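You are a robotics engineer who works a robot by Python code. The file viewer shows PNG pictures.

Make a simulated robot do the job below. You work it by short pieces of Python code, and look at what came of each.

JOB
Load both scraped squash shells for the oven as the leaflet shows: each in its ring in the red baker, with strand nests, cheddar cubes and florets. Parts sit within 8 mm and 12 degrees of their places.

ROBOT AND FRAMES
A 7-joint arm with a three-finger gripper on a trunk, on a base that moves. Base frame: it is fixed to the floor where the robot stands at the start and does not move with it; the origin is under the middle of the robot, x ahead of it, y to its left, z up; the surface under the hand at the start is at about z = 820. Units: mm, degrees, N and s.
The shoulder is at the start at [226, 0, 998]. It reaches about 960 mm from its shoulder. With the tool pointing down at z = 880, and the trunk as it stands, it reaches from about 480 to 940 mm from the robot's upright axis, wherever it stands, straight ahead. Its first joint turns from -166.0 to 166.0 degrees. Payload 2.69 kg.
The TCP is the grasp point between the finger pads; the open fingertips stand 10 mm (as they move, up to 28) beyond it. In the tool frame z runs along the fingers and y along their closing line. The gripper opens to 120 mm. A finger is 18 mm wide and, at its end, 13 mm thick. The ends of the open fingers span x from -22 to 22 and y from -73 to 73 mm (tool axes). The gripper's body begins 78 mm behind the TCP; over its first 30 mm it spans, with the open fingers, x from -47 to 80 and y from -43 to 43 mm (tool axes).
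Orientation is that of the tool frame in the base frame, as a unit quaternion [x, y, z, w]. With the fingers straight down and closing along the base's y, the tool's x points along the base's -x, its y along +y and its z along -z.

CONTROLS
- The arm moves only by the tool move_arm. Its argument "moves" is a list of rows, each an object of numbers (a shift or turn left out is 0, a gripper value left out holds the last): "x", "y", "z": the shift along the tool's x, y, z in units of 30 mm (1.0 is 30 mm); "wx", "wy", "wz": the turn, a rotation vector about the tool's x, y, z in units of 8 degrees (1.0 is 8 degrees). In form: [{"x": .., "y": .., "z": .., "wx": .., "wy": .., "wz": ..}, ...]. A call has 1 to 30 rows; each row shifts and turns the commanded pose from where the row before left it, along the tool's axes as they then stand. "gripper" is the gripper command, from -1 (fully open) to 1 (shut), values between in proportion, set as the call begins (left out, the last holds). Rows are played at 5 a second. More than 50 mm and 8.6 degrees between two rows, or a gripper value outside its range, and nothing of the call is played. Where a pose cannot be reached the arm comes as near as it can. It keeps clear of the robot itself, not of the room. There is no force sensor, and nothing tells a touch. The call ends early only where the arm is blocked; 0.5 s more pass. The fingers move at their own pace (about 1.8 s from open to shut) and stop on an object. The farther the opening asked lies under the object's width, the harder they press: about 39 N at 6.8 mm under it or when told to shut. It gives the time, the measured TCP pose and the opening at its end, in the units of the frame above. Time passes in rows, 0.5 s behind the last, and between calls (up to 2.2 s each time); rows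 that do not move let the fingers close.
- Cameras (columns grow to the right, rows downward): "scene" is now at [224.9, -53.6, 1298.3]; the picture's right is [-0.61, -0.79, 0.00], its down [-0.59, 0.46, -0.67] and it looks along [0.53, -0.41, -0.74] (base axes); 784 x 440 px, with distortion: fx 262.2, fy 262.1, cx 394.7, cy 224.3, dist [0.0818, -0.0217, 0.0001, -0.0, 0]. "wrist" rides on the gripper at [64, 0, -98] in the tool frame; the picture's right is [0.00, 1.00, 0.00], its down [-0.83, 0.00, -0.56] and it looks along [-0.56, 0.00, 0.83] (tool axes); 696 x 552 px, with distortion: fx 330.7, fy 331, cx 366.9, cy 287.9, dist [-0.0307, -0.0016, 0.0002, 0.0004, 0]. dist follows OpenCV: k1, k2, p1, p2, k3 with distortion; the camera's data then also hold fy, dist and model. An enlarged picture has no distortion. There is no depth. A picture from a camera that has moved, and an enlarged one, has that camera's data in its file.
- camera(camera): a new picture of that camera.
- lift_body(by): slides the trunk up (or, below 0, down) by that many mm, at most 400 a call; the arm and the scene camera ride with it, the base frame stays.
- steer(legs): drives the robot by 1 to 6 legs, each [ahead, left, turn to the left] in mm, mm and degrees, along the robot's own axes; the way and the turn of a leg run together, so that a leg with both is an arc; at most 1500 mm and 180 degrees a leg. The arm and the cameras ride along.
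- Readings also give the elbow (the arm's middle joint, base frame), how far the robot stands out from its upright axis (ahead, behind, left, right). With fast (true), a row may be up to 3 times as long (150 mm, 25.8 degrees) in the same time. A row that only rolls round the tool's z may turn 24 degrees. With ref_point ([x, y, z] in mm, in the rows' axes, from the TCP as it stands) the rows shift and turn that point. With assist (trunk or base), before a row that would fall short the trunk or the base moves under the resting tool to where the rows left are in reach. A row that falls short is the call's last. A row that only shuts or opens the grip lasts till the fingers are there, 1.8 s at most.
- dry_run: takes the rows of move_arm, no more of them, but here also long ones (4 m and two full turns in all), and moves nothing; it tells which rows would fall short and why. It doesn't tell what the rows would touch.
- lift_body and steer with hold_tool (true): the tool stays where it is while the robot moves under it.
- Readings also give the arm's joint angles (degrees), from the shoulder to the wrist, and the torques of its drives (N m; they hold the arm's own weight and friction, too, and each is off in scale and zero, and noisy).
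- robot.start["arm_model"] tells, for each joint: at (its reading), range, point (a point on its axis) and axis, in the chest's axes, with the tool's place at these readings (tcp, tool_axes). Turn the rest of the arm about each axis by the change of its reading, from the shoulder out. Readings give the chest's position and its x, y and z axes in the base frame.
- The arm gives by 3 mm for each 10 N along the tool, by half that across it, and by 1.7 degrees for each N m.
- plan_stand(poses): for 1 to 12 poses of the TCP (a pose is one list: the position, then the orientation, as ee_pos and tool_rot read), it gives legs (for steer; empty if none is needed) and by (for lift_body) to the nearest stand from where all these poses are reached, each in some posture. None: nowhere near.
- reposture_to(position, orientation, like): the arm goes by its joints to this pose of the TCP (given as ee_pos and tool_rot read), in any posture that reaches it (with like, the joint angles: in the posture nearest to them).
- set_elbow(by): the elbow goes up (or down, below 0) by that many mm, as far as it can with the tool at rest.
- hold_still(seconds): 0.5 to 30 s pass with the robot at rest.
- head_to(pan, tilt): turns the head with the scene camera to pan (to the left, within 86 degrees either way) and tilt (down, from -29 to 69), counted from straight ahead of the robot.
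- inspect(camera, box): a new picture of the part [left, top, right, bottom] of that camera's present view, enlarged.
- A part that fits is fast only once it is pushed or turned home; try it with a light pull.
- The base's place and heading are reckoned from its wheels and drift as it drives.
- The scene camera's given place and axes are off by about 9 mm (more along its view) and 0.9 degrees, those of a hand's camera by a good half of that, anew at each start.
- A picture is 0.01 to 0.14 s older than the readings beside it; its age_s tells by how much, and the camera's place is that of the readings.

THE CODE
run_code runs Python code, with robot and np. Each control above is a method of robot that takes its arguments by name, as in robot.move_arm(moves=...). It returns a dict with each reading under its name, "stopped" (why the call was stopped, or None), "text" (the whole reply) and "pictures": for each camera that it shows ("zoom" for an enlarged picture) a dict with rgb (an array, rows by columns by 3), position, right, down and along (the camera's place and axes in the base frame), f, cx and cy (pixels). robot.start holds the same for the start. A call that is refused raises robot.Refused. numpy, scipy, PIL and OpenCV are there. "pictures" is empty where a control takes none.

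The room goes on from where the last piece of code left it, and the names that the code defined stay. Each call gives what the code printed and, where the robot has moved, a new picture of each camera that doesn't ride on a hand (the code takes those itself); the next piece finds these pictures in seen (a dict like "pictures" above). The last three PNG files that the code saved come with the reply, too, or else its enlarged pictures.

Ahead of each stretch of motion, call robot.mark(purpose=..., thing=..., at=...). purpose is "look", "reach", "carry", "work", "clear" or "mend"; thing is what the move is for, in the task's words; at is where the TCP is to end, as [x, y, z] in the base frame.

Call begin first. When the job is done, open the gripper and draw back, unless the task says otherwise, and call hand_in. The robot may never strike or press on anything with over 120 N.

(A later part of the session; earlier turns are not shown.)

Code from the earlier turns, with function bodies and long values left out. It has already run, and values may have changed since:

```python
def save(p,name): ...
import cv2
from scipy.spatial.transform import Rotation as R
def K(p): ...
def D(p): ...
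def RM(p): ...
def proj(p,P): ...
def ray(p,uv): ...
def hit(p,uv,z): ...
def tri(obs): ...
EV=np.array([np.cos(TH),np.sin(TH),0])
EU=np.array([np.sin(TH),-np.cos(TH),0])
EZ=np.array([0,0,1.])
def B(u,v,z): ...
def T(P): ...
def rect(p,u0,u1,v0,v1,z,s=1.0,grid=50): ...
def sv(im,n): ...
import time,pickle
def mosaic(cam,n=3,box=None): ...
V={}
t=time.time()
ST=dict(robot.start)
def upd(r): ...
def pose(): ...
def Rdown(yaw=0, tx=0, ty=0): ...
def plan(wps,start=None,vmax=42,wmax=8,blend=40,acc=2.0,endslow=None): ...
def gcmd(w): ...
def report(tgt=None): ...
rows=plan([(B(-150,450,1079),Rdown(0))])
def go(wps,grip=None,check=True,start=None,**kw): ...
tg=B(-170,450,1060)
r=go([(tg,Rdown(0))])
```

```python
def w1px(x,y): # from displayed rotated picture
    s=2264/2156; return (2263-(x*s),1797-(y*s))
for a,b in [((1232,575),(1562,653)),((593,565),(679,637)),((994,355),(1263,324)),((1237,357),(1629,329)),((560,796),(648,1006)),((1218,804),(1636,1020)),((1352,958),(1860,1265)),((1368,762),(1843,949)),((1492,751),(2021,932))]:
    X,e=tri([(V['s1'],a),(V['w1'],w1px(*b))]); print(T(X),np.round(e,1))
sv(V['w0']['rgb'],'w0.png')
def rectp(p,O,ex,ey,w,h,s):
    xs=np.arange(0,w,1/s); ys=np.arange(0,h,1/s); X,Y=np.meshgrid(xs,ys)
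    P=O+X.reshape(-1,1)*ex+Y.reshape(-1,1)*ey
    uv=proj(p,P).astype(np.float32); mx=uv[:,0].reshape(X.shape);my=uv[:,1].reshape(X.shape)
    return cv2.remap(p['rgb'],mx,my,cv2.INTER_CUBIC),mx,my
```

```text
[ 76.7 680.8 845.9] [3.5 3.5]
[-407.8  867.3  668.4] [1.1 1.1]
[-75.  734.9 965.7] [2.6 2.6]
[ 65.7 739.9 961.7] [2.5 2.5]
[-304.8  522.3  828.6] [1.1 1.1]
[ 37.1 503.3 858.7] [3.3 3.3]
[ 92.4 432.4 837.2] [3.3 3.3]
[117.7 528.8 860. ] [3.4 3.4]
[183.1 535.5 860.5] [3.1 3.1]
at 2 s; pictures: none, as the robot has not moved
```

View /workdir/runs/start0/w0.png

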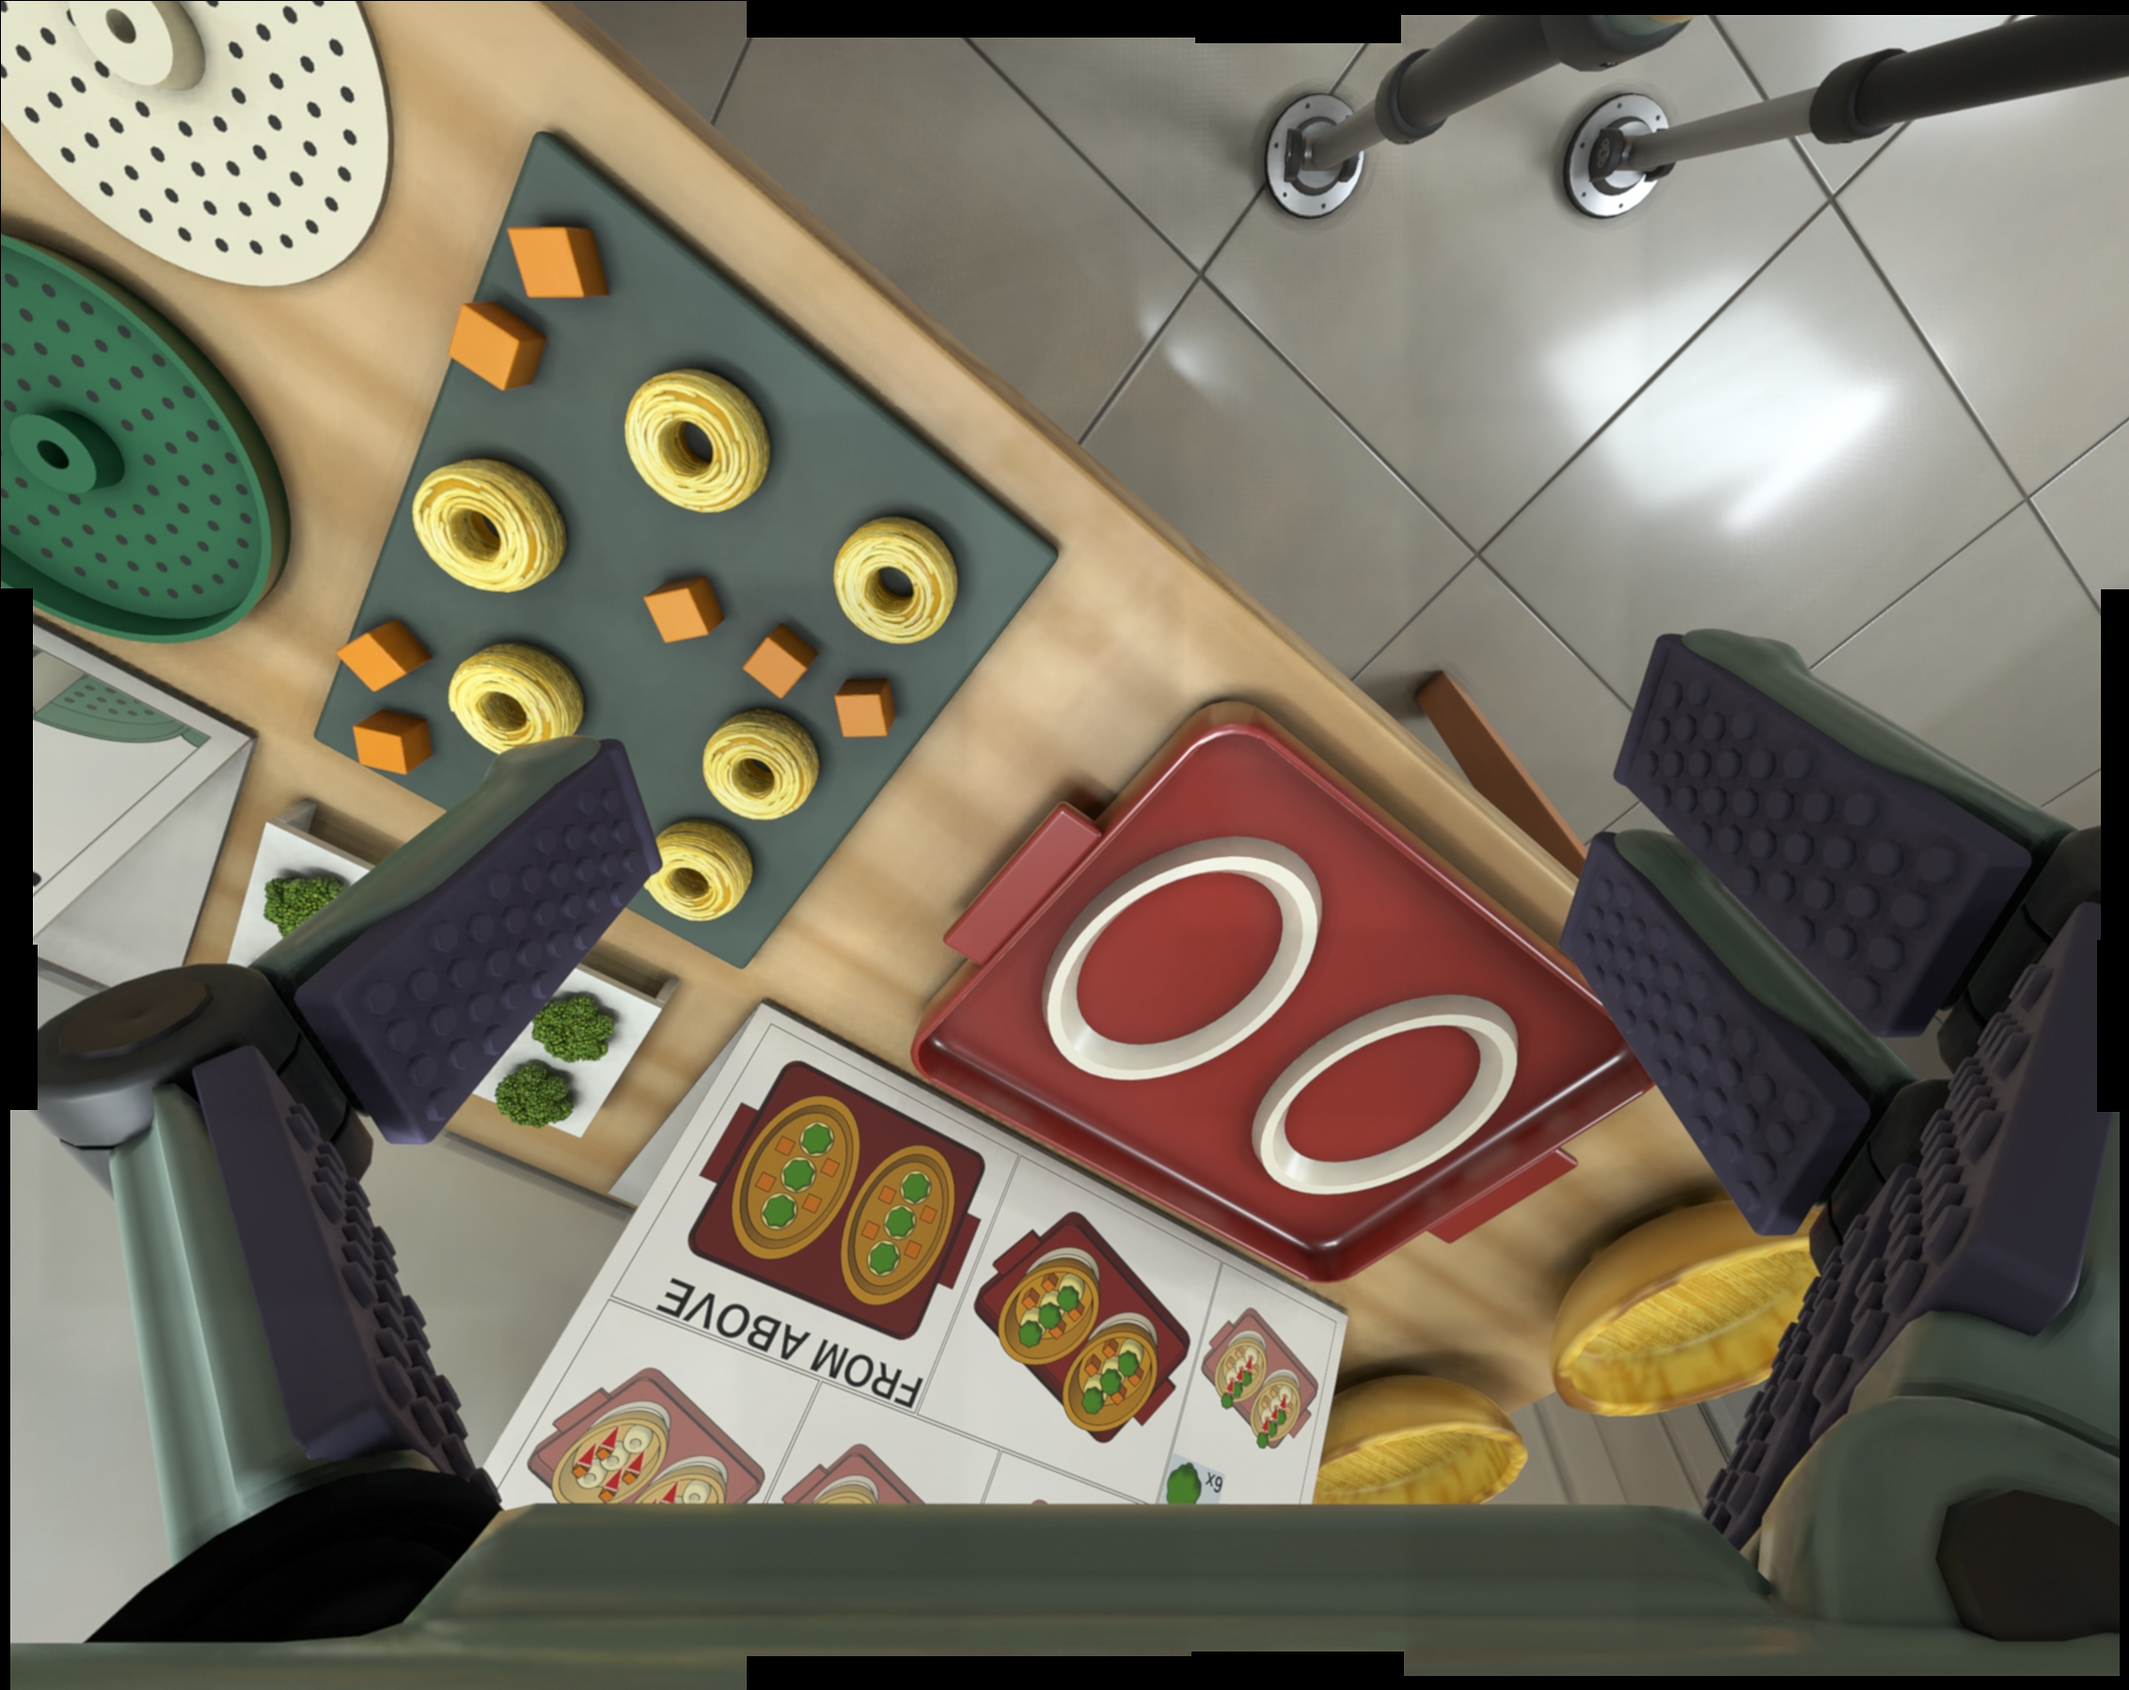

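```python
from scipy.optimize import least_squares
def w0px(x,y): s=2264/2156; return (x*s,y*s)
TR=[]
def addtr(s=None,w1=None,w0=None):
    o={}
    if s: o['s1']=s
    if w1: o['w1']=w1px(*w1)
    if w0: o['w0']=w0px(*w0)
    TR.append(o)
addtr((1232,575),(1562,653),(773,1016));addtr((593,565),(679,637),(1364,1334));addtr((994,355),(1263,324),(927,1431));addtr((1237,357),(1629,329),(619,1313));addtr((1216,563),(1545,640),(781,1037))
addtr((1368,762),(1843,949),(848,746));addtr((1392,779),(1889,982),(845,704));addtr((1342,777),(1809,975),(897,745))
addtr((1492,751),(2021,932),(667,652));addtr((1520,767),(2072,966),(652,605))
addtr((1253,437),None,(588,1152));addtr((1282,541),(1644,609),(671,1020));addtr((1544,540),None,(270,834))
addtr((1263,592),None,(752,980));addtr((1352,958),(1860,1265),(1071,562));addtr((1562,596),None,(318,745))
addtr((1218,804),(1636,1020),(1077,813));addtr((560,796),(648,1006),(1597,1178));addtr((598,668),(697,798),(1468,1258))
CAL={'wrist':np.zeros(6),'scene':np.zeros(6)}
def cor(p,d=None,extra=None):
    d=CAL[p['cam']] if d is None else d
    if extra is None: extra=p.get('extra',np.zeros(6))
    d=d+extra
    M=RM(p); q=dict(p); q['position']=p['position']+d[:3]@M
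    M2=R.from_rotvec(np.radians(d[3:])).as_matrix().T@M
    q['right'],q['down'],q['along']=M2; q['extra']=np.zeros(6); return q
def C(n): return cor(V[n])
def BA(TR,verbose=True,sp=(0.3,0.04),extra_res=None):
    names=sorted({n for t in TR for n in t}); 
    X0=np.array([tri([(C(n),uv) for n,uv in t.items()])[0] for t in TR])
    idx={n:[(i,t[n]) for i,t in enumerate(TR) if n in t] for n in names}
    ii={n:np.array([a for a,b in idx[n]]) for n in names}; uv={n:np.array([b for a,b in idx[n]],float) for n in names}
    nv=len(names)
    def res(x):
        cw,cs=x[:6],x[6:12];ex=x[12:12+6*nv].reshape(-1,6);X=x[12+6*nv:].reshape(-1,3);r=[]
        for k,n in enumerate(names):
            p=cor(V[n],cw if V[n]['cam']=='wrist' else cs,ex[k]); e=(proj(p,X[ii[n]])-uv[n])/p['f']*1000
            r.append(e.ravel()/0.8)
        pri=[cw[:3]/3.,cw[3:]/0.35,cs[:3]/6.,cs[3:]/0.6,(ex/np.array([sp[0]]*3+[sp[1]]*3)).ravel()]
        if extra_res: pri.append(extra_res(cw))
        r=np.concatenate(r); r=np.sign(r)*np.sqrt(2*4*(np.sqrt(1+r*r/4)-1))
        return np.concatenate([r]+pri)
    x0=np.r_[CAL['wrist'],CAL['scene'],np.zeros(6*nv),X0.ravel()]
    o=least_squares(res,x0,method='lm' if len(x0)<200 else 'trf',max_nfev=None if len(x0)<200 else 25)
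    x=o.x;CAL['wrist']=x[:6];CAL['scene']=x[6:12]
    for k,n in enumerate(names): V[n]['extra']=x[12+6*k:18+6*k]
    cov=np.linalg.pinv(o.jac.T@o.jac);sd=np.sqrt(np.diag(cov));X=x[12+6*nv:].reshape(-1,3)
    if verbose:
        print('wrist',np.round(x[:6],2).tolist(),'sd',np.round(sd[:6],2).tolist());print('scene',np.round(x[6:12],2).tolist(),'sd',np.round(sd[6:12],2).tolist())
        for k,n in enumerate(names):
            e=np.linalg.norm(proj(C(n),X[ii[n]])-uv[n],axis=1); print(n,len(e),'med %.2f max %.1f'%(np.median(e),e.max()),np.round(V[n]['extra'],2).tolist())
    return X
X=BA(TR)
for t,x in zip(TR,X): print(T(x),[round(float(np.linalg.norm(proj(C(n),x)[0]-uv)),1) for n,uv in t.items()])
```

```text
wrist [-0.36, 1.16, 2.6, -0.46, -0.13, -0.0] sd [2.02, 2.55, 2.54, 0.16, 0.2, 0.24]
scene [5.85, -1.55, -6.76, 0.62, 0.19, 0.18] sd [2.76, 2.9, 3.31, 0.18, 0.21, 0.25]
s1 19 med 1.26 max 5.9 [0.01, -0.0, -0.02, 0.0, 0.0, 0.0]
w0 19 med 0.85 max 3.7 [0.01, 0.21, -0.25, -0.05, -0.02, 0.01]
w1 15 med 0.59 max 4.1 [-0.02, -0.2, 0.28, 0.04, 0.02, -0.01]
[ 93.2 704.6 830.4] [1.1, 2.1, 1.7]
[-327.8  715.5  829. ] [1.4, 0.8, 1.5]
[-64.4 777.9 948.1] [1.3, 0.6, 0.2]
[ 86.2 774.9 948.4] [0.4, 0.6, 0.9]
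[ 84.4 709.8 834.8] [2.2, 0.4, 1.3]
[134.3 542.9 847.2] [1.6, 0.6, 1.7]
[143.1 529.2 848.1] [1.4, 0.4, 1.3]
[119.5 533.6 844.3] [1.4, 0.4, 0.9]
[202.7 549.8 848. ] [1.7, 0.9, 2.6]
[213.2 537.2 848.4] [1.1, 4.1, 1.1]
[128.5 831.1 847.7] [0.0, 0.0]
[131.  722.2 843.6] [5.9, 0.8, 0.5]
[297.9 723.3 847.2] [2.7, 0.8]
[111.  689.  830.4] [0.1, 0.1]
[105.7 441.1 824.9] [1.5, 0.2, 0.8]
[296.8 679.2 836.6] [0.3, 0.2]
[ 48.6 514.6 846.8] [0.7, 2.1, 3.7]
[-294.7  519.2  846.9] [0.3, 0.1, 0.4]
[-294.1  607.2  847.8] [0.8, 0.5, 0.6]
at 2 s; pictures: none, as the robot has not moved
```

```python
def nrm(im,sig=8):
    g=cv2.cvtColor(im,cv2.COLOR_RGB2GRAY).astype(np.float32); g=cv2.GaussianBlur(g,(0,0),1.0)
    m=cv2.GaussianBlur(g,(0,0),sig); d=g-m; s=np.sqrt(cv2.GaussianBlur(d*d,(0,0),sig*1.5)+16)
    return (128+45*d/s).clip(0,255).astype(np.uint8)
def planematch(names,O,ex,ey,w,h,s=2.0,N=60,win=21,mind=25,ncc=0.85,pts=None,lev=2,dbg=None):
    ims=[rectp(C(n),O,ex,ey,w,h,s)[0] for n in names]; gs=[nrm(i) for i in ims]
    if dbg: sv(np.concatenate(ims,0),dbg)
    if pts is None:
        g0=cv2.GaussianBlur(cv2.cvtColor(ims[0],cv2.COLOR_RGB2GRAY),(0,0),1)
        p0=cv2.goodFeaturesToTrack(g0,N,0.03,mind,blockSize=9)
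    else: p0=np.array(pts,np.float32).reshape(-1,1,2)
    if p0 is None: return []
    out=[{names[0]:tuple(proj(C(names[0]),O+p[0,0]/s*ex+p[0,1]/s*ey)[0])} for p in p0]
    for n,g in zip(names[1:],gs[1:]):
        p1,st,_=cv2.calcOpticalFlowPyrLK(gs[0],g,p0,None,winSize=(win,win),maxLevel=lev)
        pb,st2,_=cv2.calcOpticalFlowPyrLK(g,gs[0],p1,None,winSize=(win,win),maxLevel=lev)
        for i in range(len(p0)):
            if st[i] and st2[i] and np.linalg.norm(pb[i]-p0[i])<0.3:
                a=cv2.getRectSubPix(gs[0],(win,win),tuple(map(float,p0[i,0]))).astype(float);b=cv2.getRectSubPix(g,(win,win),tuple(map(float,p1[i,0]))).astype(float)
                if a.std()>0 and b.std()>0 and np.corrcoef(a.ravel(),b.ravel())[0,1]>ncc:
                    out[i][n]=tuple(proj(C(n),O+p1[i,0,0]/s*ex+p1[i,0,1]/s*ey)[0])
    return [o for o in out if len(o)>1]
Lx=(X[0]-X[1]);Lx/=np.linalg.norm(Lx); Ly=X[4]-X[3]; Ly-=Lx*(Ly@Lx);Ly/=np.linalg.norm(Ly); LO=X[1]-Ly*200
TL=planematch(['w1','w0','s1'],LO,Lx,Ly,425,200,N=60,dbg='a.png'); print(len(TL),sum(len(t)==3 for t in TL))
TB=planematch(['w0','w1','s1'],B(100,700,848),EU,-EV,210,260,s=3,N=80,mind=12,win=17,ncc=0.8,dbg='b.png'); print(len(TB),sum(len(t)==3 for t in TB))
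TP=planematch(['w1','w0','s1'],B(-310,700,847),EU,-EV,370,270,s=2,N=30,mind=15,win=17,ncc=0.85); print(len(TP))
```

```text
43 30
47 16
10
at 2 s; pictures: a.png
```

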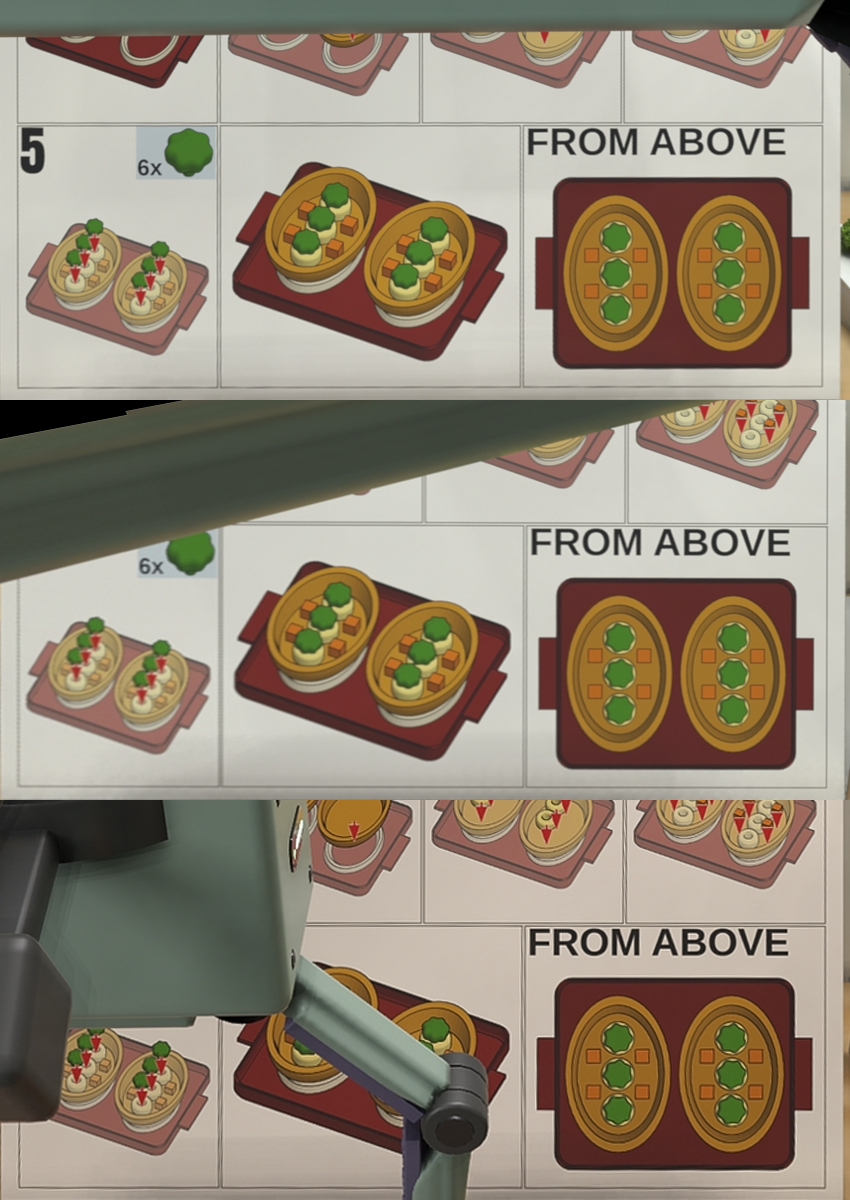

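```python
def BA(TR,verbose=True,sp=(0.25,0.03),extra_res=None,sig=0.5):
    names=sorted({n for t in TR for n in t}); nv=len(names); N=len(TR)
    ii={n:np.array([i for i,t in enumerate(TR) if n in t]) for n in names}
    uv={n:np.array([t[n] for t in TR if n in t],float) for n in names}
    dc={n:ray(V[n],uv[n])@RM(V[n]).T for n in names}
    def solve(x):
        ex=x[12:].reshape(-1,6);A=np.zeros((N,3,3));b=np.zeros((N,3));cams={}
        for k,n in enumerate(names):
            p=cor(V[n],x[:6] if V[n]['cam']=='wrist' else x[6:12],ex[k]);M=RM(p);d=dc[n]@M;cams[n]=(p['position'],M,d)
        w={n:np.ones(len(ii[n])) for n in names}
        for it in range(2):
            A[:]=0;b[:]=0
            for n in names:
                c,M,d=cams[n];Q=(np.eye(3)-d[:,:,None]*d[:,None,:])*w[n][:,None,None];A[ii[n]]+=Q;b[ii[n]]+=Q@c
            X=np.linalg.solve(A,b[...,None])[...,0]
            w={n:(400/np.linalg.norm(X[ii[n]]-cams[n][0],axis=1))**2 for n in names}
        E={}
        for n in names:
            c,M,d=cams[n];e=X[ii[n]]-c;e/=np.linalg.norm(e,axis=1)[:,None];E[n]=(e-d)*1000
        return X,E
    def res(x):
        X,E=solve(x);e=np.concatenate([E[n] for n in names])/sig
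        m=np.linalg.norm(e,axis=1)+1e-9; e=e*(np.sqrt(4*np.log1p(m*m/4))/m)[:,None]
        pri=[x[:3]/3.,x[3:6]/0.35,x[6:9]/6.,x[9:12]/0.6,(x[12:].reshape(-1,6)/np.array([sp[0]]*3+[sp[1]]*3)).ravel()]
        if extra_res: pri.append(extra_res(x[:6]))
        return np.concatenate([e.ravel()]+pri)
    x0=np.r_[CAL['wrist'],CAL['scene'],np.concatenate([V[n].get('extra',np.zeros(6)) for n in names])]
    o=least_squares(res,x0,method='trf',max_nfev=40,diff_step=None);x=o.x
    CAL['wrist']=x[:6];CAL['scene']=x[6:12]
    for k,n in enumerate(names): V[n]['extra']=x[12+6*k:18+6*k]
    sd=np.sqrt(np.diag(np.linalg.pinv(o.jac.T@o.jac)));X,E=solve(x)
    if verbose:
        print('wrist',np.round(x[:6],2).tolist(),'sd',np.round(sd[:6],2).tolist());print('scene',np.round(x[6:12],2).tolist(),'sd',np.round(sd[6:12],2).tolist())
        for n in names:
            e=np.linalg.norm(E[n],axis=1); print(n,len(e),'mrad med %.2f p90 %.1f'%(np.median(e),np.percentile(e,90)),np.round(V[n]['extra'],2).tolist())
    return X
ALL=TR+TL+TB+TP
X=BA(ALL)
for x in X[:len(TR)]: print(T(x),end=' ')
XL=X[len(TR):len(TR)+len(TL)]
c=XL.mean(0);nn=np.linalg.svd(XL-c)[2][2];print('\n',T(nn*100),np.round((XL-c)@nn,1))
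```

```text
wrist [-0.79, 1.94, 2.9, -0.22, 0.01, 0.22] sd [1.96, 2.52, 2.53, 0.1, 0.16, 0.2]
scene [8.23, -0.93, -6.33, 0.56, -0.06, 0.33] sd [2.46, 2.75, 3.26, 0.1, 0.17, 0.2]
s1 105 mrad med 0.14 p90 1.1 [0.01, -0.0, -0.01, 0.0, -0.0, 0.0]
w0 109 mrad med 0.06 p90 1.0 [0.01, 0.27, -0.33, -0.04, -0.02, -0.01]
w1 87 mrad med 0.09 p90 0.9 [-0.02, -0.25, 0.35, 0.04, 0.02, 0.01]
[ 93.3 704.4 827.6] [-329.   716.8  826.5] [-64. 778. 946.] [ 86.6 774.8 945.8] [ 84.4 709.7 831.9] [134.1 542.4 845. ] [143.1 528.5 845.9] [119.3 533.  842. ] [202.7 549.4 845.6] [213.3 536.5 845.8] [129.  833.3 843. ] [130.7 722.3 840.4] [300.1 726.3 840.8] [111.1 689.8 826.8] [105.4 440.3 823. ] [299.4 682.7 829.8] [ 48.5 513.7 844.9] [-295.8  519.5  845.4] [-295.1  607.8  846. ] 
 [  2.   86.5 -50.1] [-0.1 -0.1 -0.1  0.  -0.1  0.1 -0.1 -0.1  0.1  0.1  0.2  0.2 -0.1 -0.1  0.1 -0.  -0.1 -0.1 -0.  -0.1 -0.  -0.1 -0.   0.   0.  -0.1 -0.2 -0.1  0.2 -0.2  0.1
 -0.   0.5  0.1 -0.1  0.   0.   0.1  0.  -0.1 -0.1 -0.   0.1]
at 2 s; pictures: none, as the robot has not moved
```

```python
if nn[2]<0: nn=-nn
Lx=np.cross(EZ,nn);Lx/=np.linalg.norm(Lx); Lx*=np.sign(Lx@EU); Ly=np.cross(nn,Lx); Ly*=-np.sign(Ly[2])
V['s1L']=mosaic('scene',6,[400,150,470,205]); V['s1L']['extra']=V['s1']['extra']
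O=X[2]-nn*((X[2]-c)@nn)
im,_,_=rectp(C('s1L'),O+Ly*20,Lx,Ly,150,110,10); sv(im,'a.png')
sv(rect(C('w1'),-310,60,430,700,843,4,grid=20),'b.png')
```

```text
at 2 s; pictures: a.png, b.png
```

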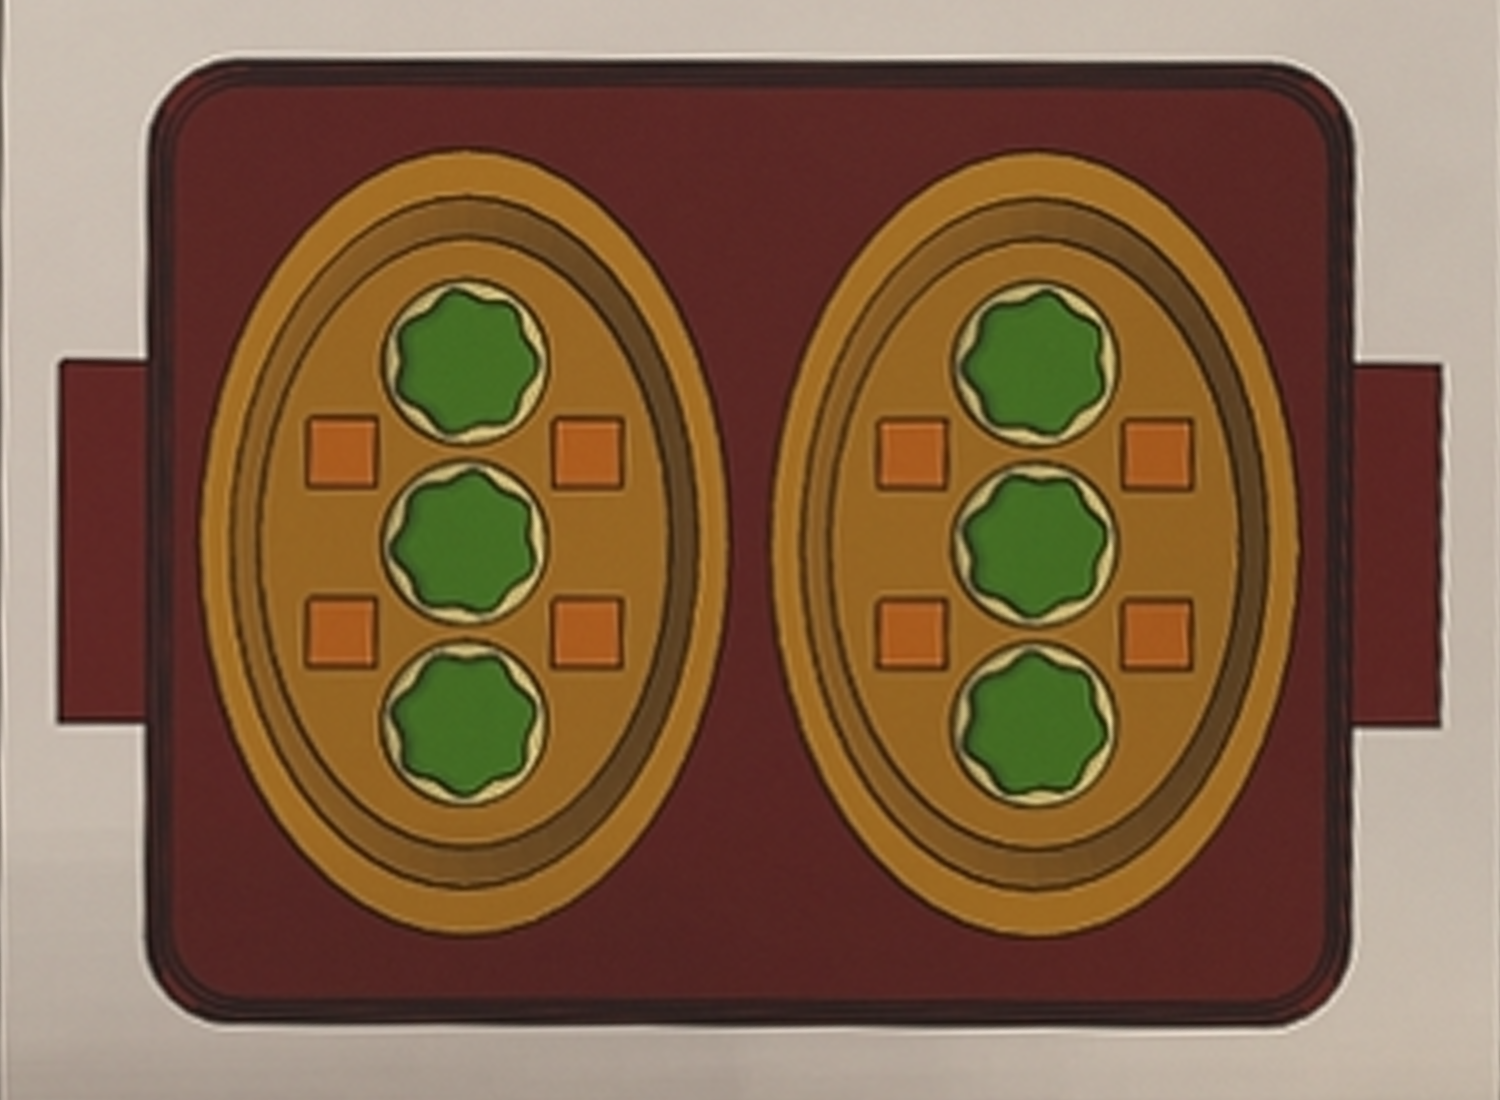

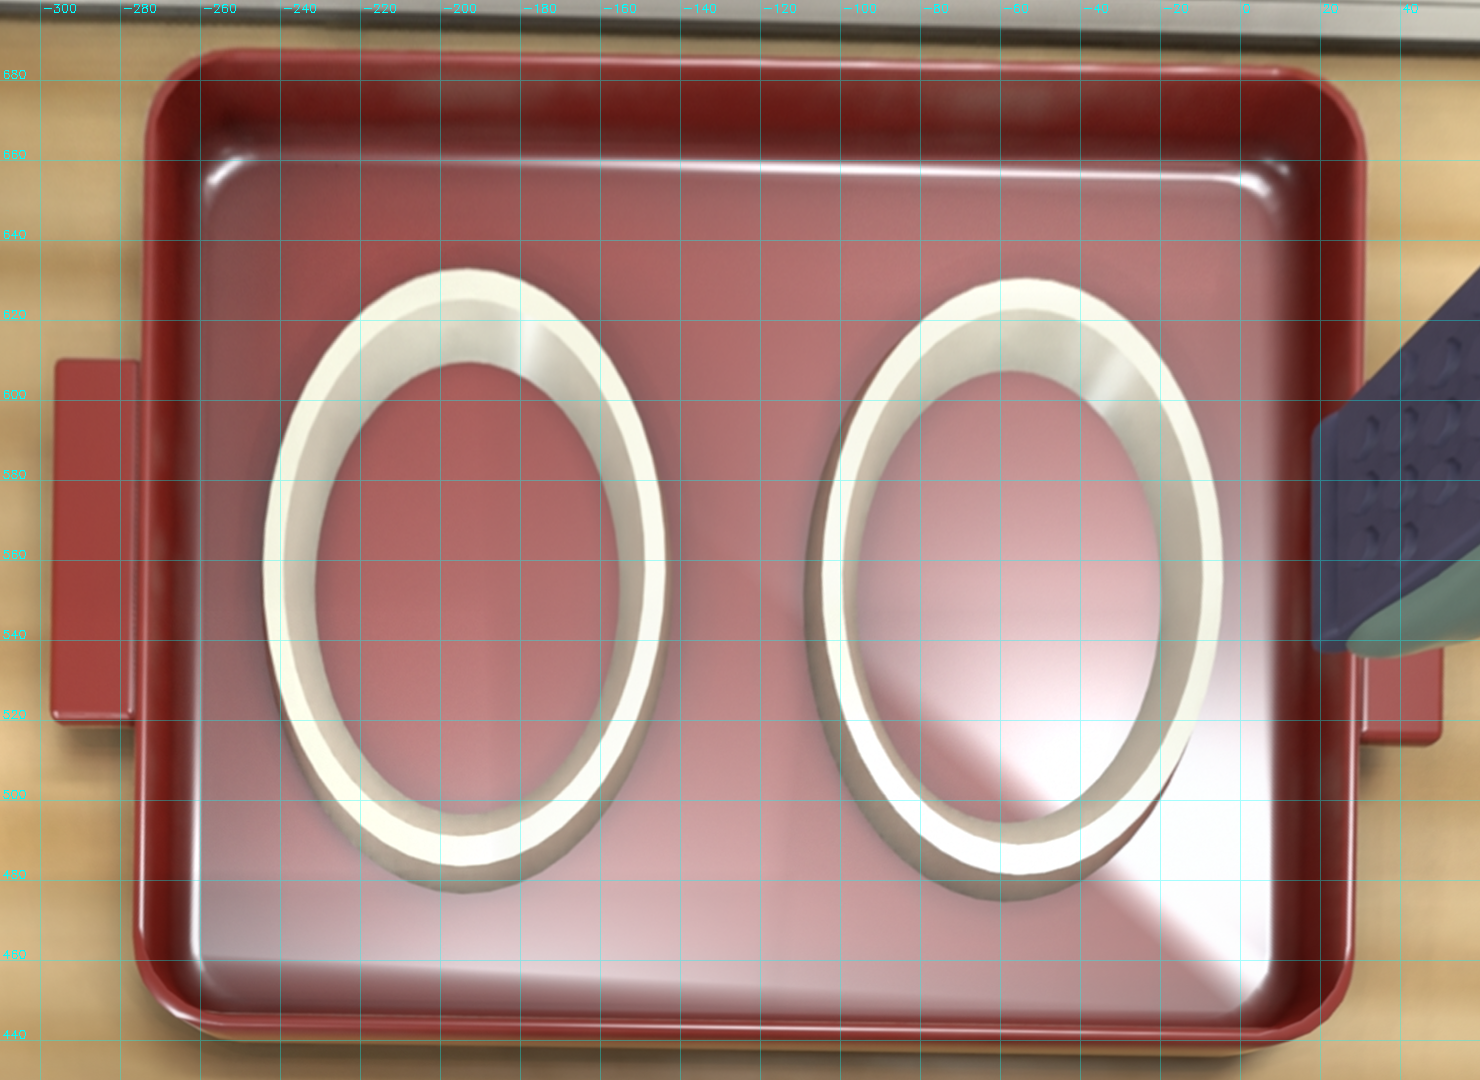

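```python
from scipy.ndimage import map_coordinates,gaussian_filter1d
def ell(par,n=72,t=None):
    u,v,z,a,b,yaw=par[:6]; t=np.linspace(0,2*np.pi,n,endpoint=False) if t is None else t
    c,s=np.cos(np.radians(yaw)),np.sin(np.radians(yaw));x=a*np.cos(t);y=b*np.sin(t)
    zz=z+(par[6]*x+par[7]*y if len(par)>6 else 0*x)
    return (u+c*x-s*y)[:,None]*EU+(v+s*x+c*y)[:,None]*EV+zz[:,None]*EZ
def edges(p,P,P2,rng,feat,sign=0):
    a=proj(p,P);b=proj(p,P2);tg=b-a;tg/=np.linalg.norm(tg,axis=1)[:,None]+1e-9;nr=np.c_[tg[:,1],-tg[:,0]]
    c=a.mean(0);nr*=np.sign(((a-c)*nr).sum(1).mean())
    ts=np.arange(-rng-3,rng+3.01,0.5);prof=0
    for o in(-2,-1,0,1,2):
        q=a[:,None]+nr[:,None]*ts[None,:,None]+o*tg[:,None]
        prof=prof+np.stack([map_coordinates(p['rgb'][...,k],[q[...,1],q[...,0]],order=1,output=np.float32) for k in range(3)],-1)/5
    g=gaussian_filter1d(feat(prof),2,axis=1,order=1)
    g=np.linalg.norm(g,axis=2) if g.ndim==3 else (np.abs(g) if sign==0 else sign*g)
    g=g[:,6:-6];ts=ts[6:-6];k=g.argmax(1);ok=(k>0)&(k<len(ts)-1);k=k.clip(1,len(ts)-2);i=np.arange(len(k))
    den=g[i,k-1]-2*g[i,k]+g[i,k+1];d=0.5*(g[i,k-1]-g[i,k+1])/np.where(np.abs(den)<1e-9,1,den)
    off=ts[k]+0.5*d.clip(-1,1)
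    return a+nr*off[:,None],nr,g[i,k]*ok
def fitell(names,par,free,rngs=(10,5,3),feat=lambda x:x,sign=0,thr=2.0,mask=None,n=90,verbose=True):
    par=np.array(par,float);t=np.linspace(0,2*np.pi,n,endpoint=False);ps=[C(nm) for nm in names]
    for rng in rngs:
        ob=[]
        for nm,p in zip(names,ps):
            e,nr,g=edges(p,ell(par,t=t),ell(par,t=t+0.01),rng,feat,sign);ok=g>thr
            if mask and nm in mask: ok&=mask[nm](np.degrees(t))
            ob.append((e,nr,ok))
        def res(x):
            q=par.copy();q[free]=x;P=ell(q,t=t)
            return np.concatenate([((proj(p,P)-e)*nr).sum(1)[ok] for p,(e,nr,ok) in zip(ps,ob)])
        o=least_squares(res,par[free],loss='cauchy',f_scale=max(0.7,rng/5));par[free]=o.x
    if verbose: print(np.round(par,2).tolist(),'n',len(o.fun),'med %.2f'%np.median(np.abs(o.fun)))
    return par
def overlay(nm,curves,pad=40,scale=1,flip=None,box=None,col=(0,0,255)):
    p=C(nm) if isinstance(nm,str) else nm;pts=[proj(p,c) for c in curves];al=np.concatenate(pts)
    x0,y0=np.maximum(al.min(0)-pad,0).astype(int);x1,y1=(al.max(0)+pad).astype(int)
    if box: x0,y0,x1,y1=box
    im=cv2.resize(p['rgb'][y0:y1,x0:x1],None,fx=scale,fy=scale,interpolation=cv2.INTER_CUBIC)
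    for q in al: cv2.circle(im,tuple(int(round(k*8)) for k in((q-[x0,y0]+0.5)*scale-0.5)),10,col,-1,cv2.LINE_AA,3)
    if flip if flip is not None else p.get('cam')=='wrist': im=im[::-1,::-1]
    return im
def hcat(ims,axis=1):
    h=max(i.shape[1-axis] for i in ims)
    return np.concatenate([np.pad(i,((0,h-i.shape[0]),(0,6),(0,0)) if axis==1 else ((0,6),(0,h-i.shape[1]),(0,0))) for i in ims],axis)
gray=lambda x:x.mean(-1)
RL=fitell(['w1','w0','s1'],[-194.5,560,839,51,75.5,-1],[0,1,2,3,4,5],feat=gray,sign=-1)
RR=fitell(['w1','w0','s1'],[-53,557.6,839,51,75.5,-1],[0,1,2,3,4,5],feat=gray,sign=-1)
print(np.linalg.norm(RL[:2]-RR[:2]),np.degrees(np.arctan2(*(RR-RL)[[1,0]])))
sv(hcat([overlay(n,[ell(RL),ell(RR)]) for n in['w1','w0','s1']]),'a.png')
sv(hcat([rect(C(n),-540,-320,420,900,870,2,grid=20) for n in['w1','w0','s1']]),'b.png')
print(np.round(T(X[len(TR)+len(TL):len(TR)+len(TL)+len(TB)])[:,2],1))
```

```text
[-194.63, 562.09, 835.89, 51.45, 76.31, -0.74] n 270 med 0.17
[-51.68, 560.09, 835.26, 51.41, 76.34, -0.83] n 268 med 0.15
142.96858980680645 -0.803173152946519
[846.  846.  846.  845.8 846.  846.1 846.2 830.2 845.8 846.5 840.5 846.2 845.8 845.9 846.3 846.  851.  846.  846.4 846.1 846.  845.8 846.2 845.7 846.  847.5
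 850.  850.6 849.  850.5 849.9 851.1 851.3 851.3 847.5 851.8 851.2 849.5 851.3 851.3 851.2 849.6 850.7 851.4 851.  851.1 851.2]
at 2 s; pictures: a.png, b.png
```

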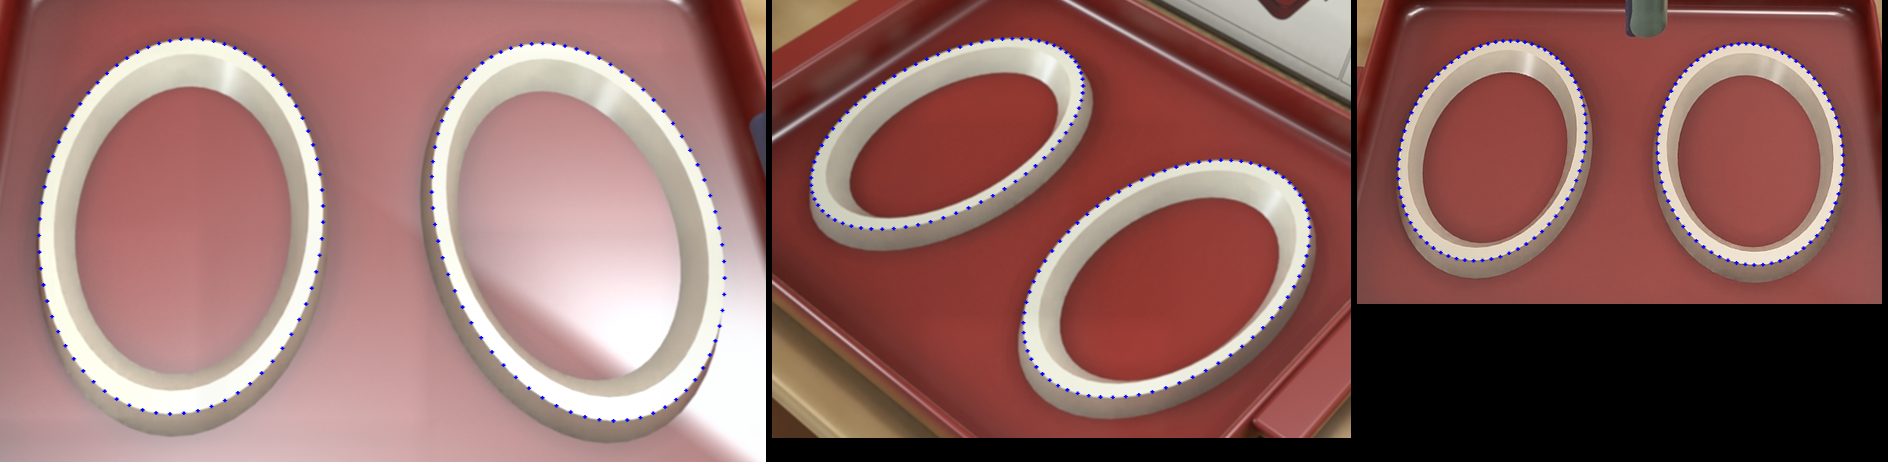

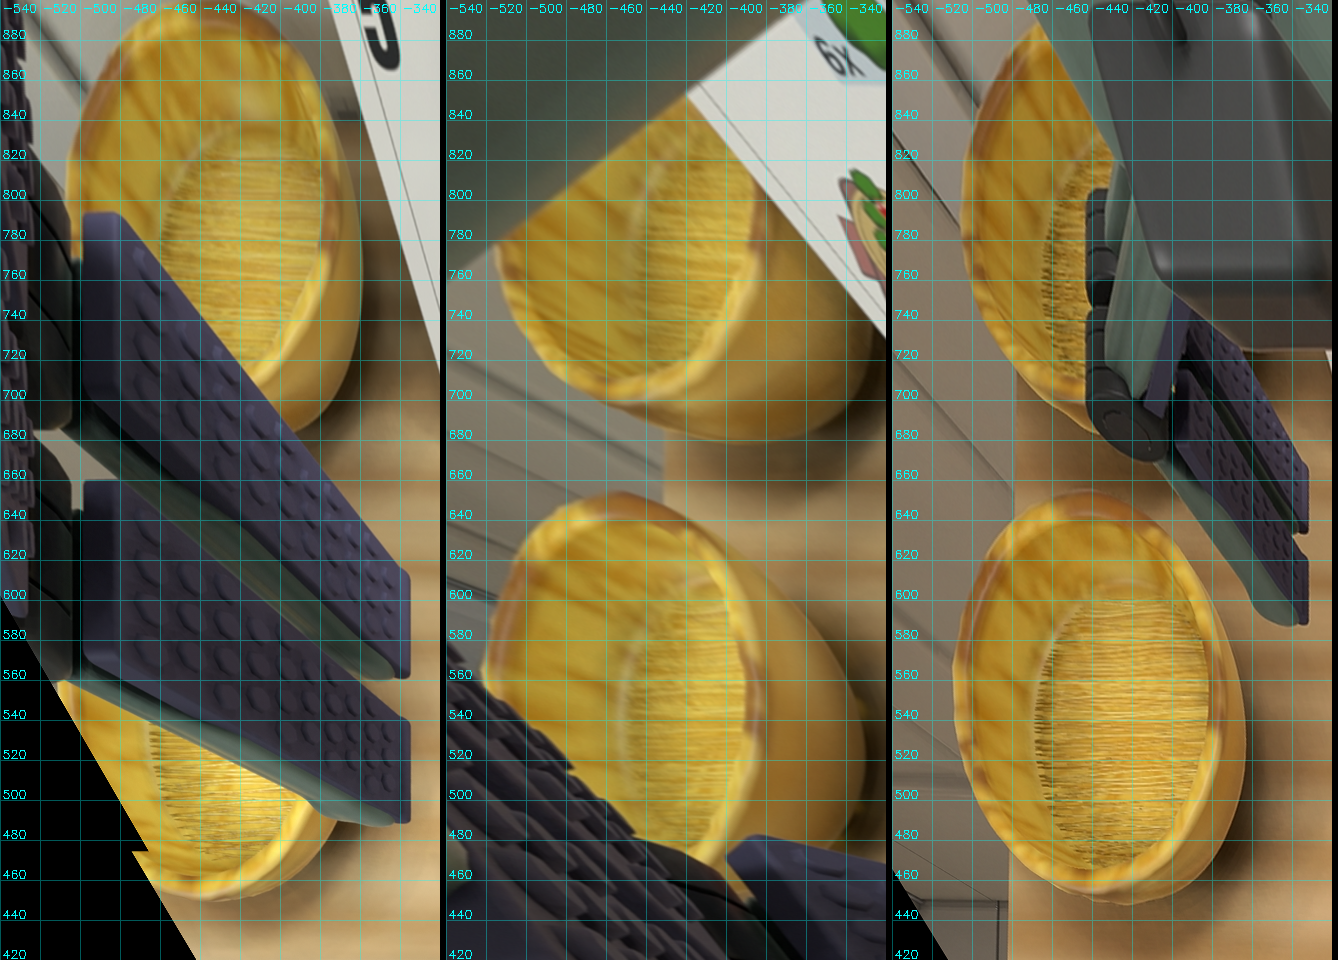

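```python
SA=[-435,551,876,66.5,99,0]; SB=[-432,790,876,66.5,99,0]
def shellcurves(S):
    return [ell(S),ell([S[0],S[1],S[2],58.5,87,S[5]]),ell([S[0],S[1],S[2]-32,51.5,76.4,S[5]])]
V['s1A']=mosaic('scene',6,[175,150,280,295]);V['s1A']['extra']=V['s1']['extra']
V['w1A']=mosaic('wrist',6,[470,170,696,470]);V['w1A']['extra']=V['w1']['extra']
sv(hcat([overlay('s1A',shellcurves(SA)+shellcurves(SB),scale=1.3),overlay('w0',shellcurves(SA)+shellcurves(SB),scale=1.8)]),'a.png')
sv(overlay('w1',shellcurves(SA)+shellcurves(SB),scale=1.2),'b.png')
```

```text
at 2 s; pictures: b.png
```

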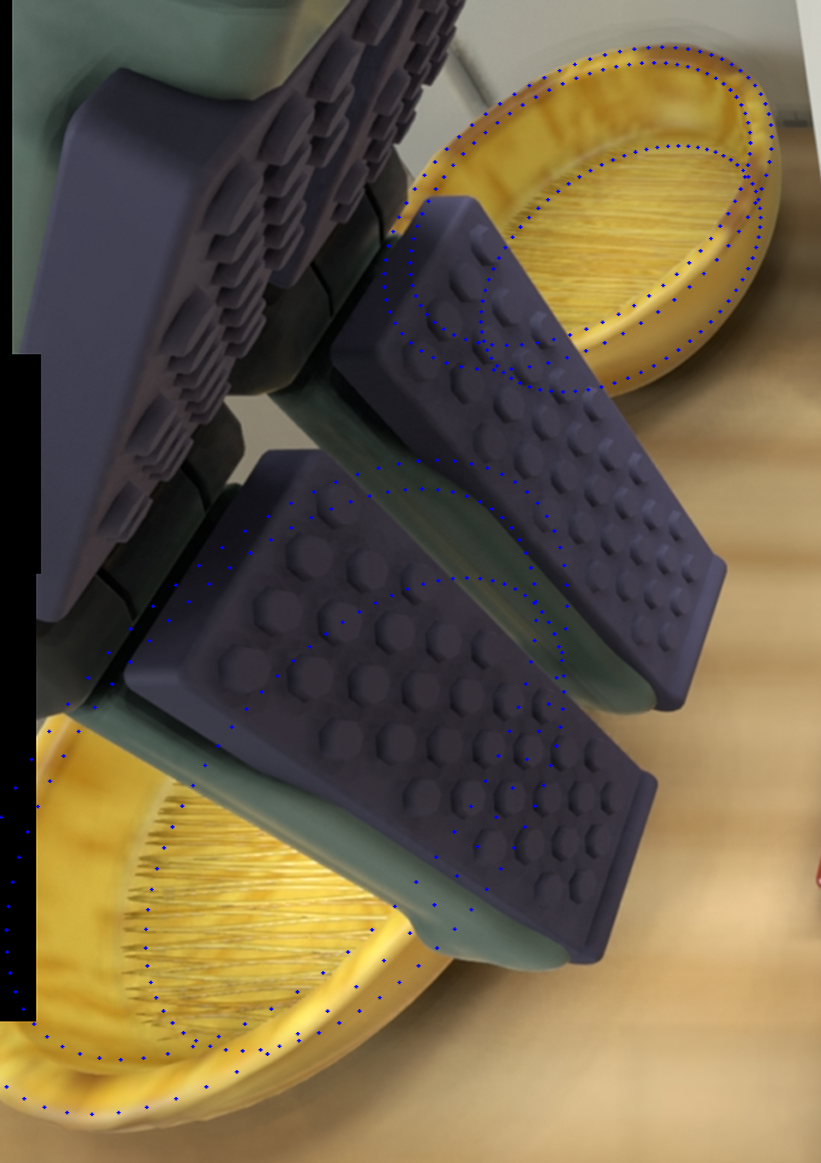

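View /workdir/runs/start0/a.png

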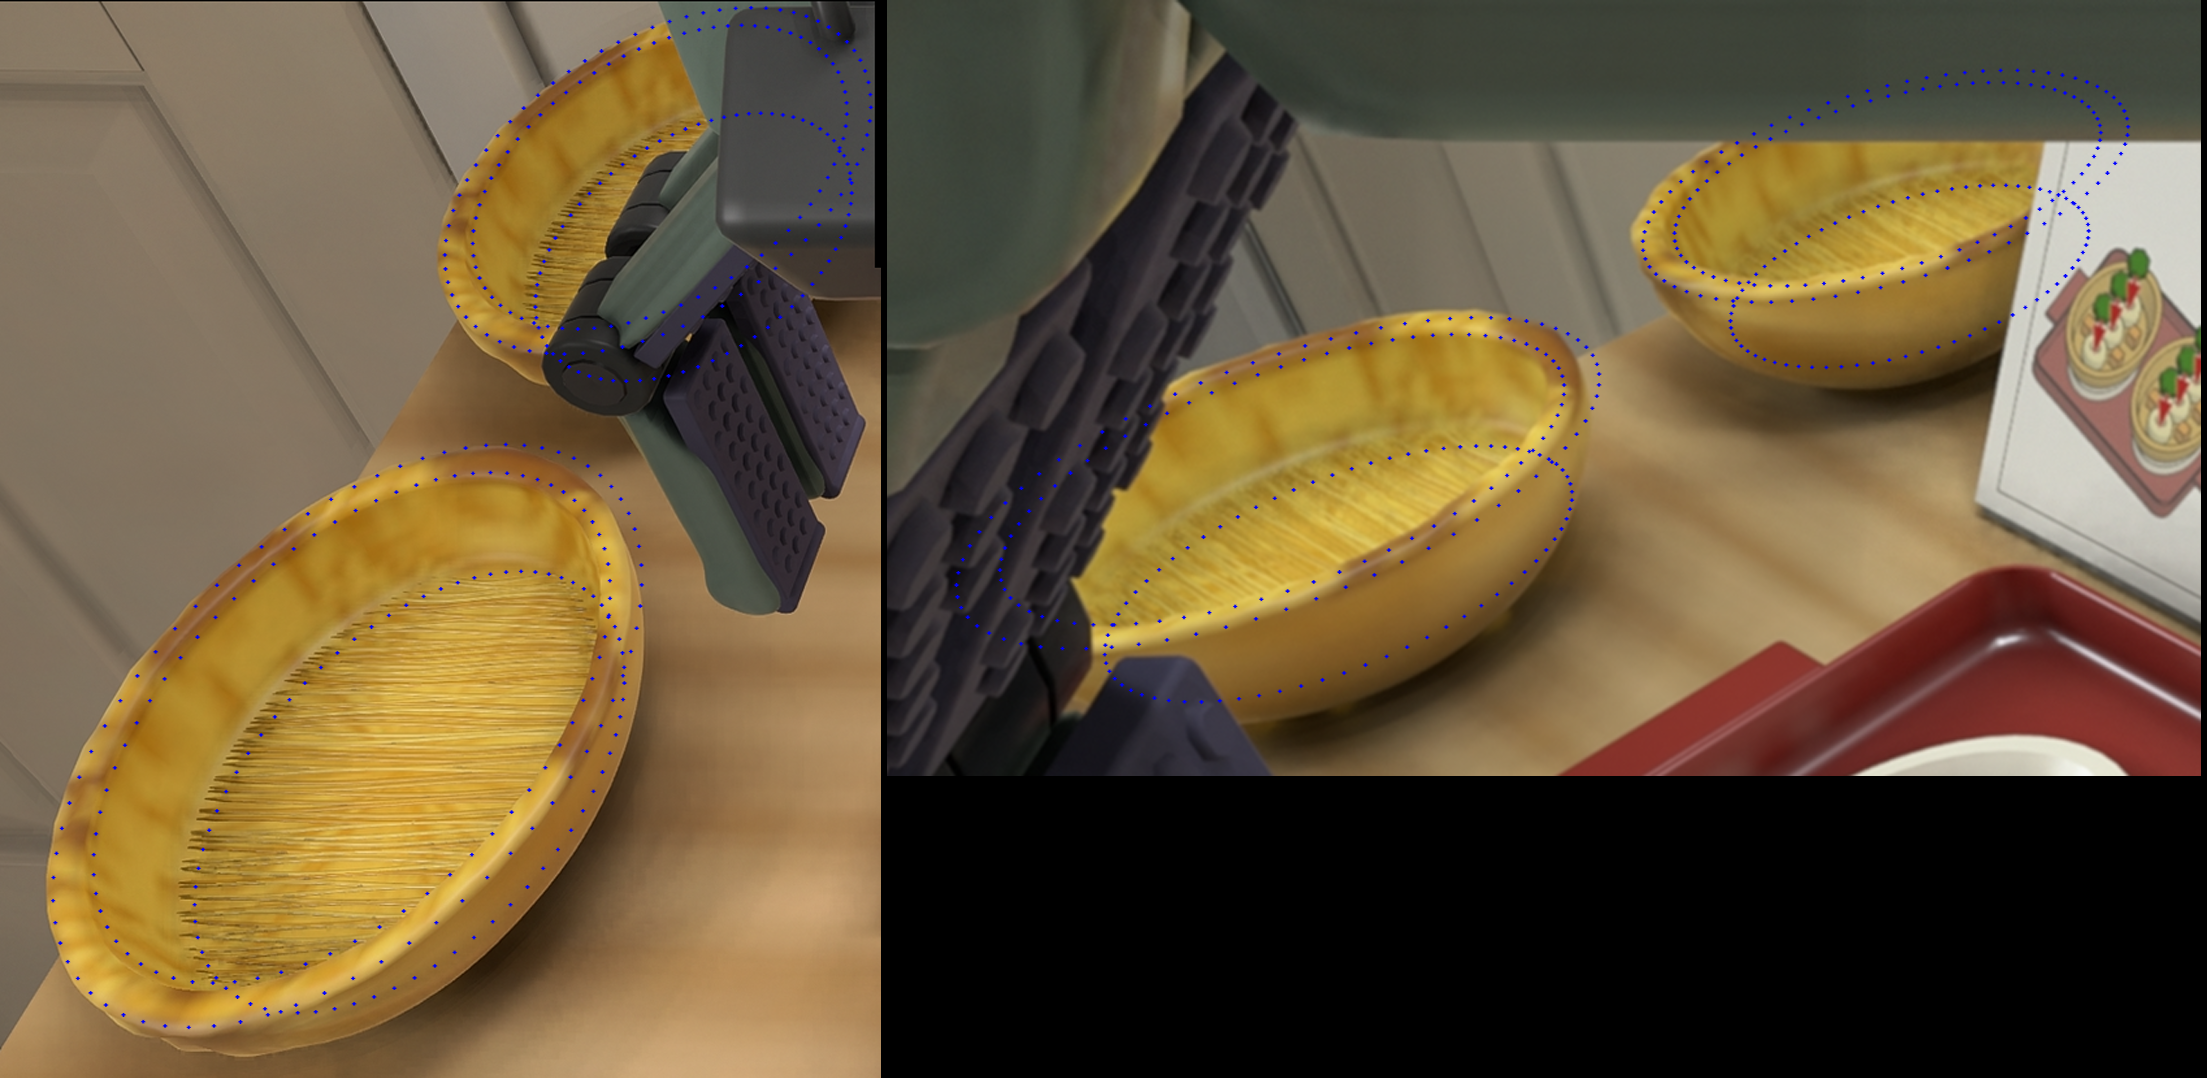

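```python
Rg=Rdown(2,-12); zt=Rg.apply([0,0,1]); print(T(zt*100))
rimA=B(-374.5,551,877)
tg=rimA-zt*75
robot.mark(purpose='reach',thing='near squash shell',at=tg.tolist())
r=go([(tg,Rg)],grip=46)
V['w2']=mosaic('wrist',3); V['w2']['tool']=pose(); V['s2']=mosaic('scene',5,[170,60,490,310])
sv(V['w2']['rgb'][::-1,::-1],'a.png'); sv(V['s2']['rgb'],'b.png')
```

```text
[-20.8  -0.7 -97.8]
t 4.1 uvz [-361.6  550.1  952.6] grip 46.0 stopped None err [-2.6 -1.4  2.2] rot err [0.13, -0.1, 0.01]
  joints [-47.9, 108.6, 72.8, 114.1, 76.0, 103.7, 147.6] elbow [-473.5  232.3 1122.5] torq [-0.04, 14.95, -6.99, -4.07, 0.35, 0.35, -0.04]
at 4 s; pictures: scene, b.png
```

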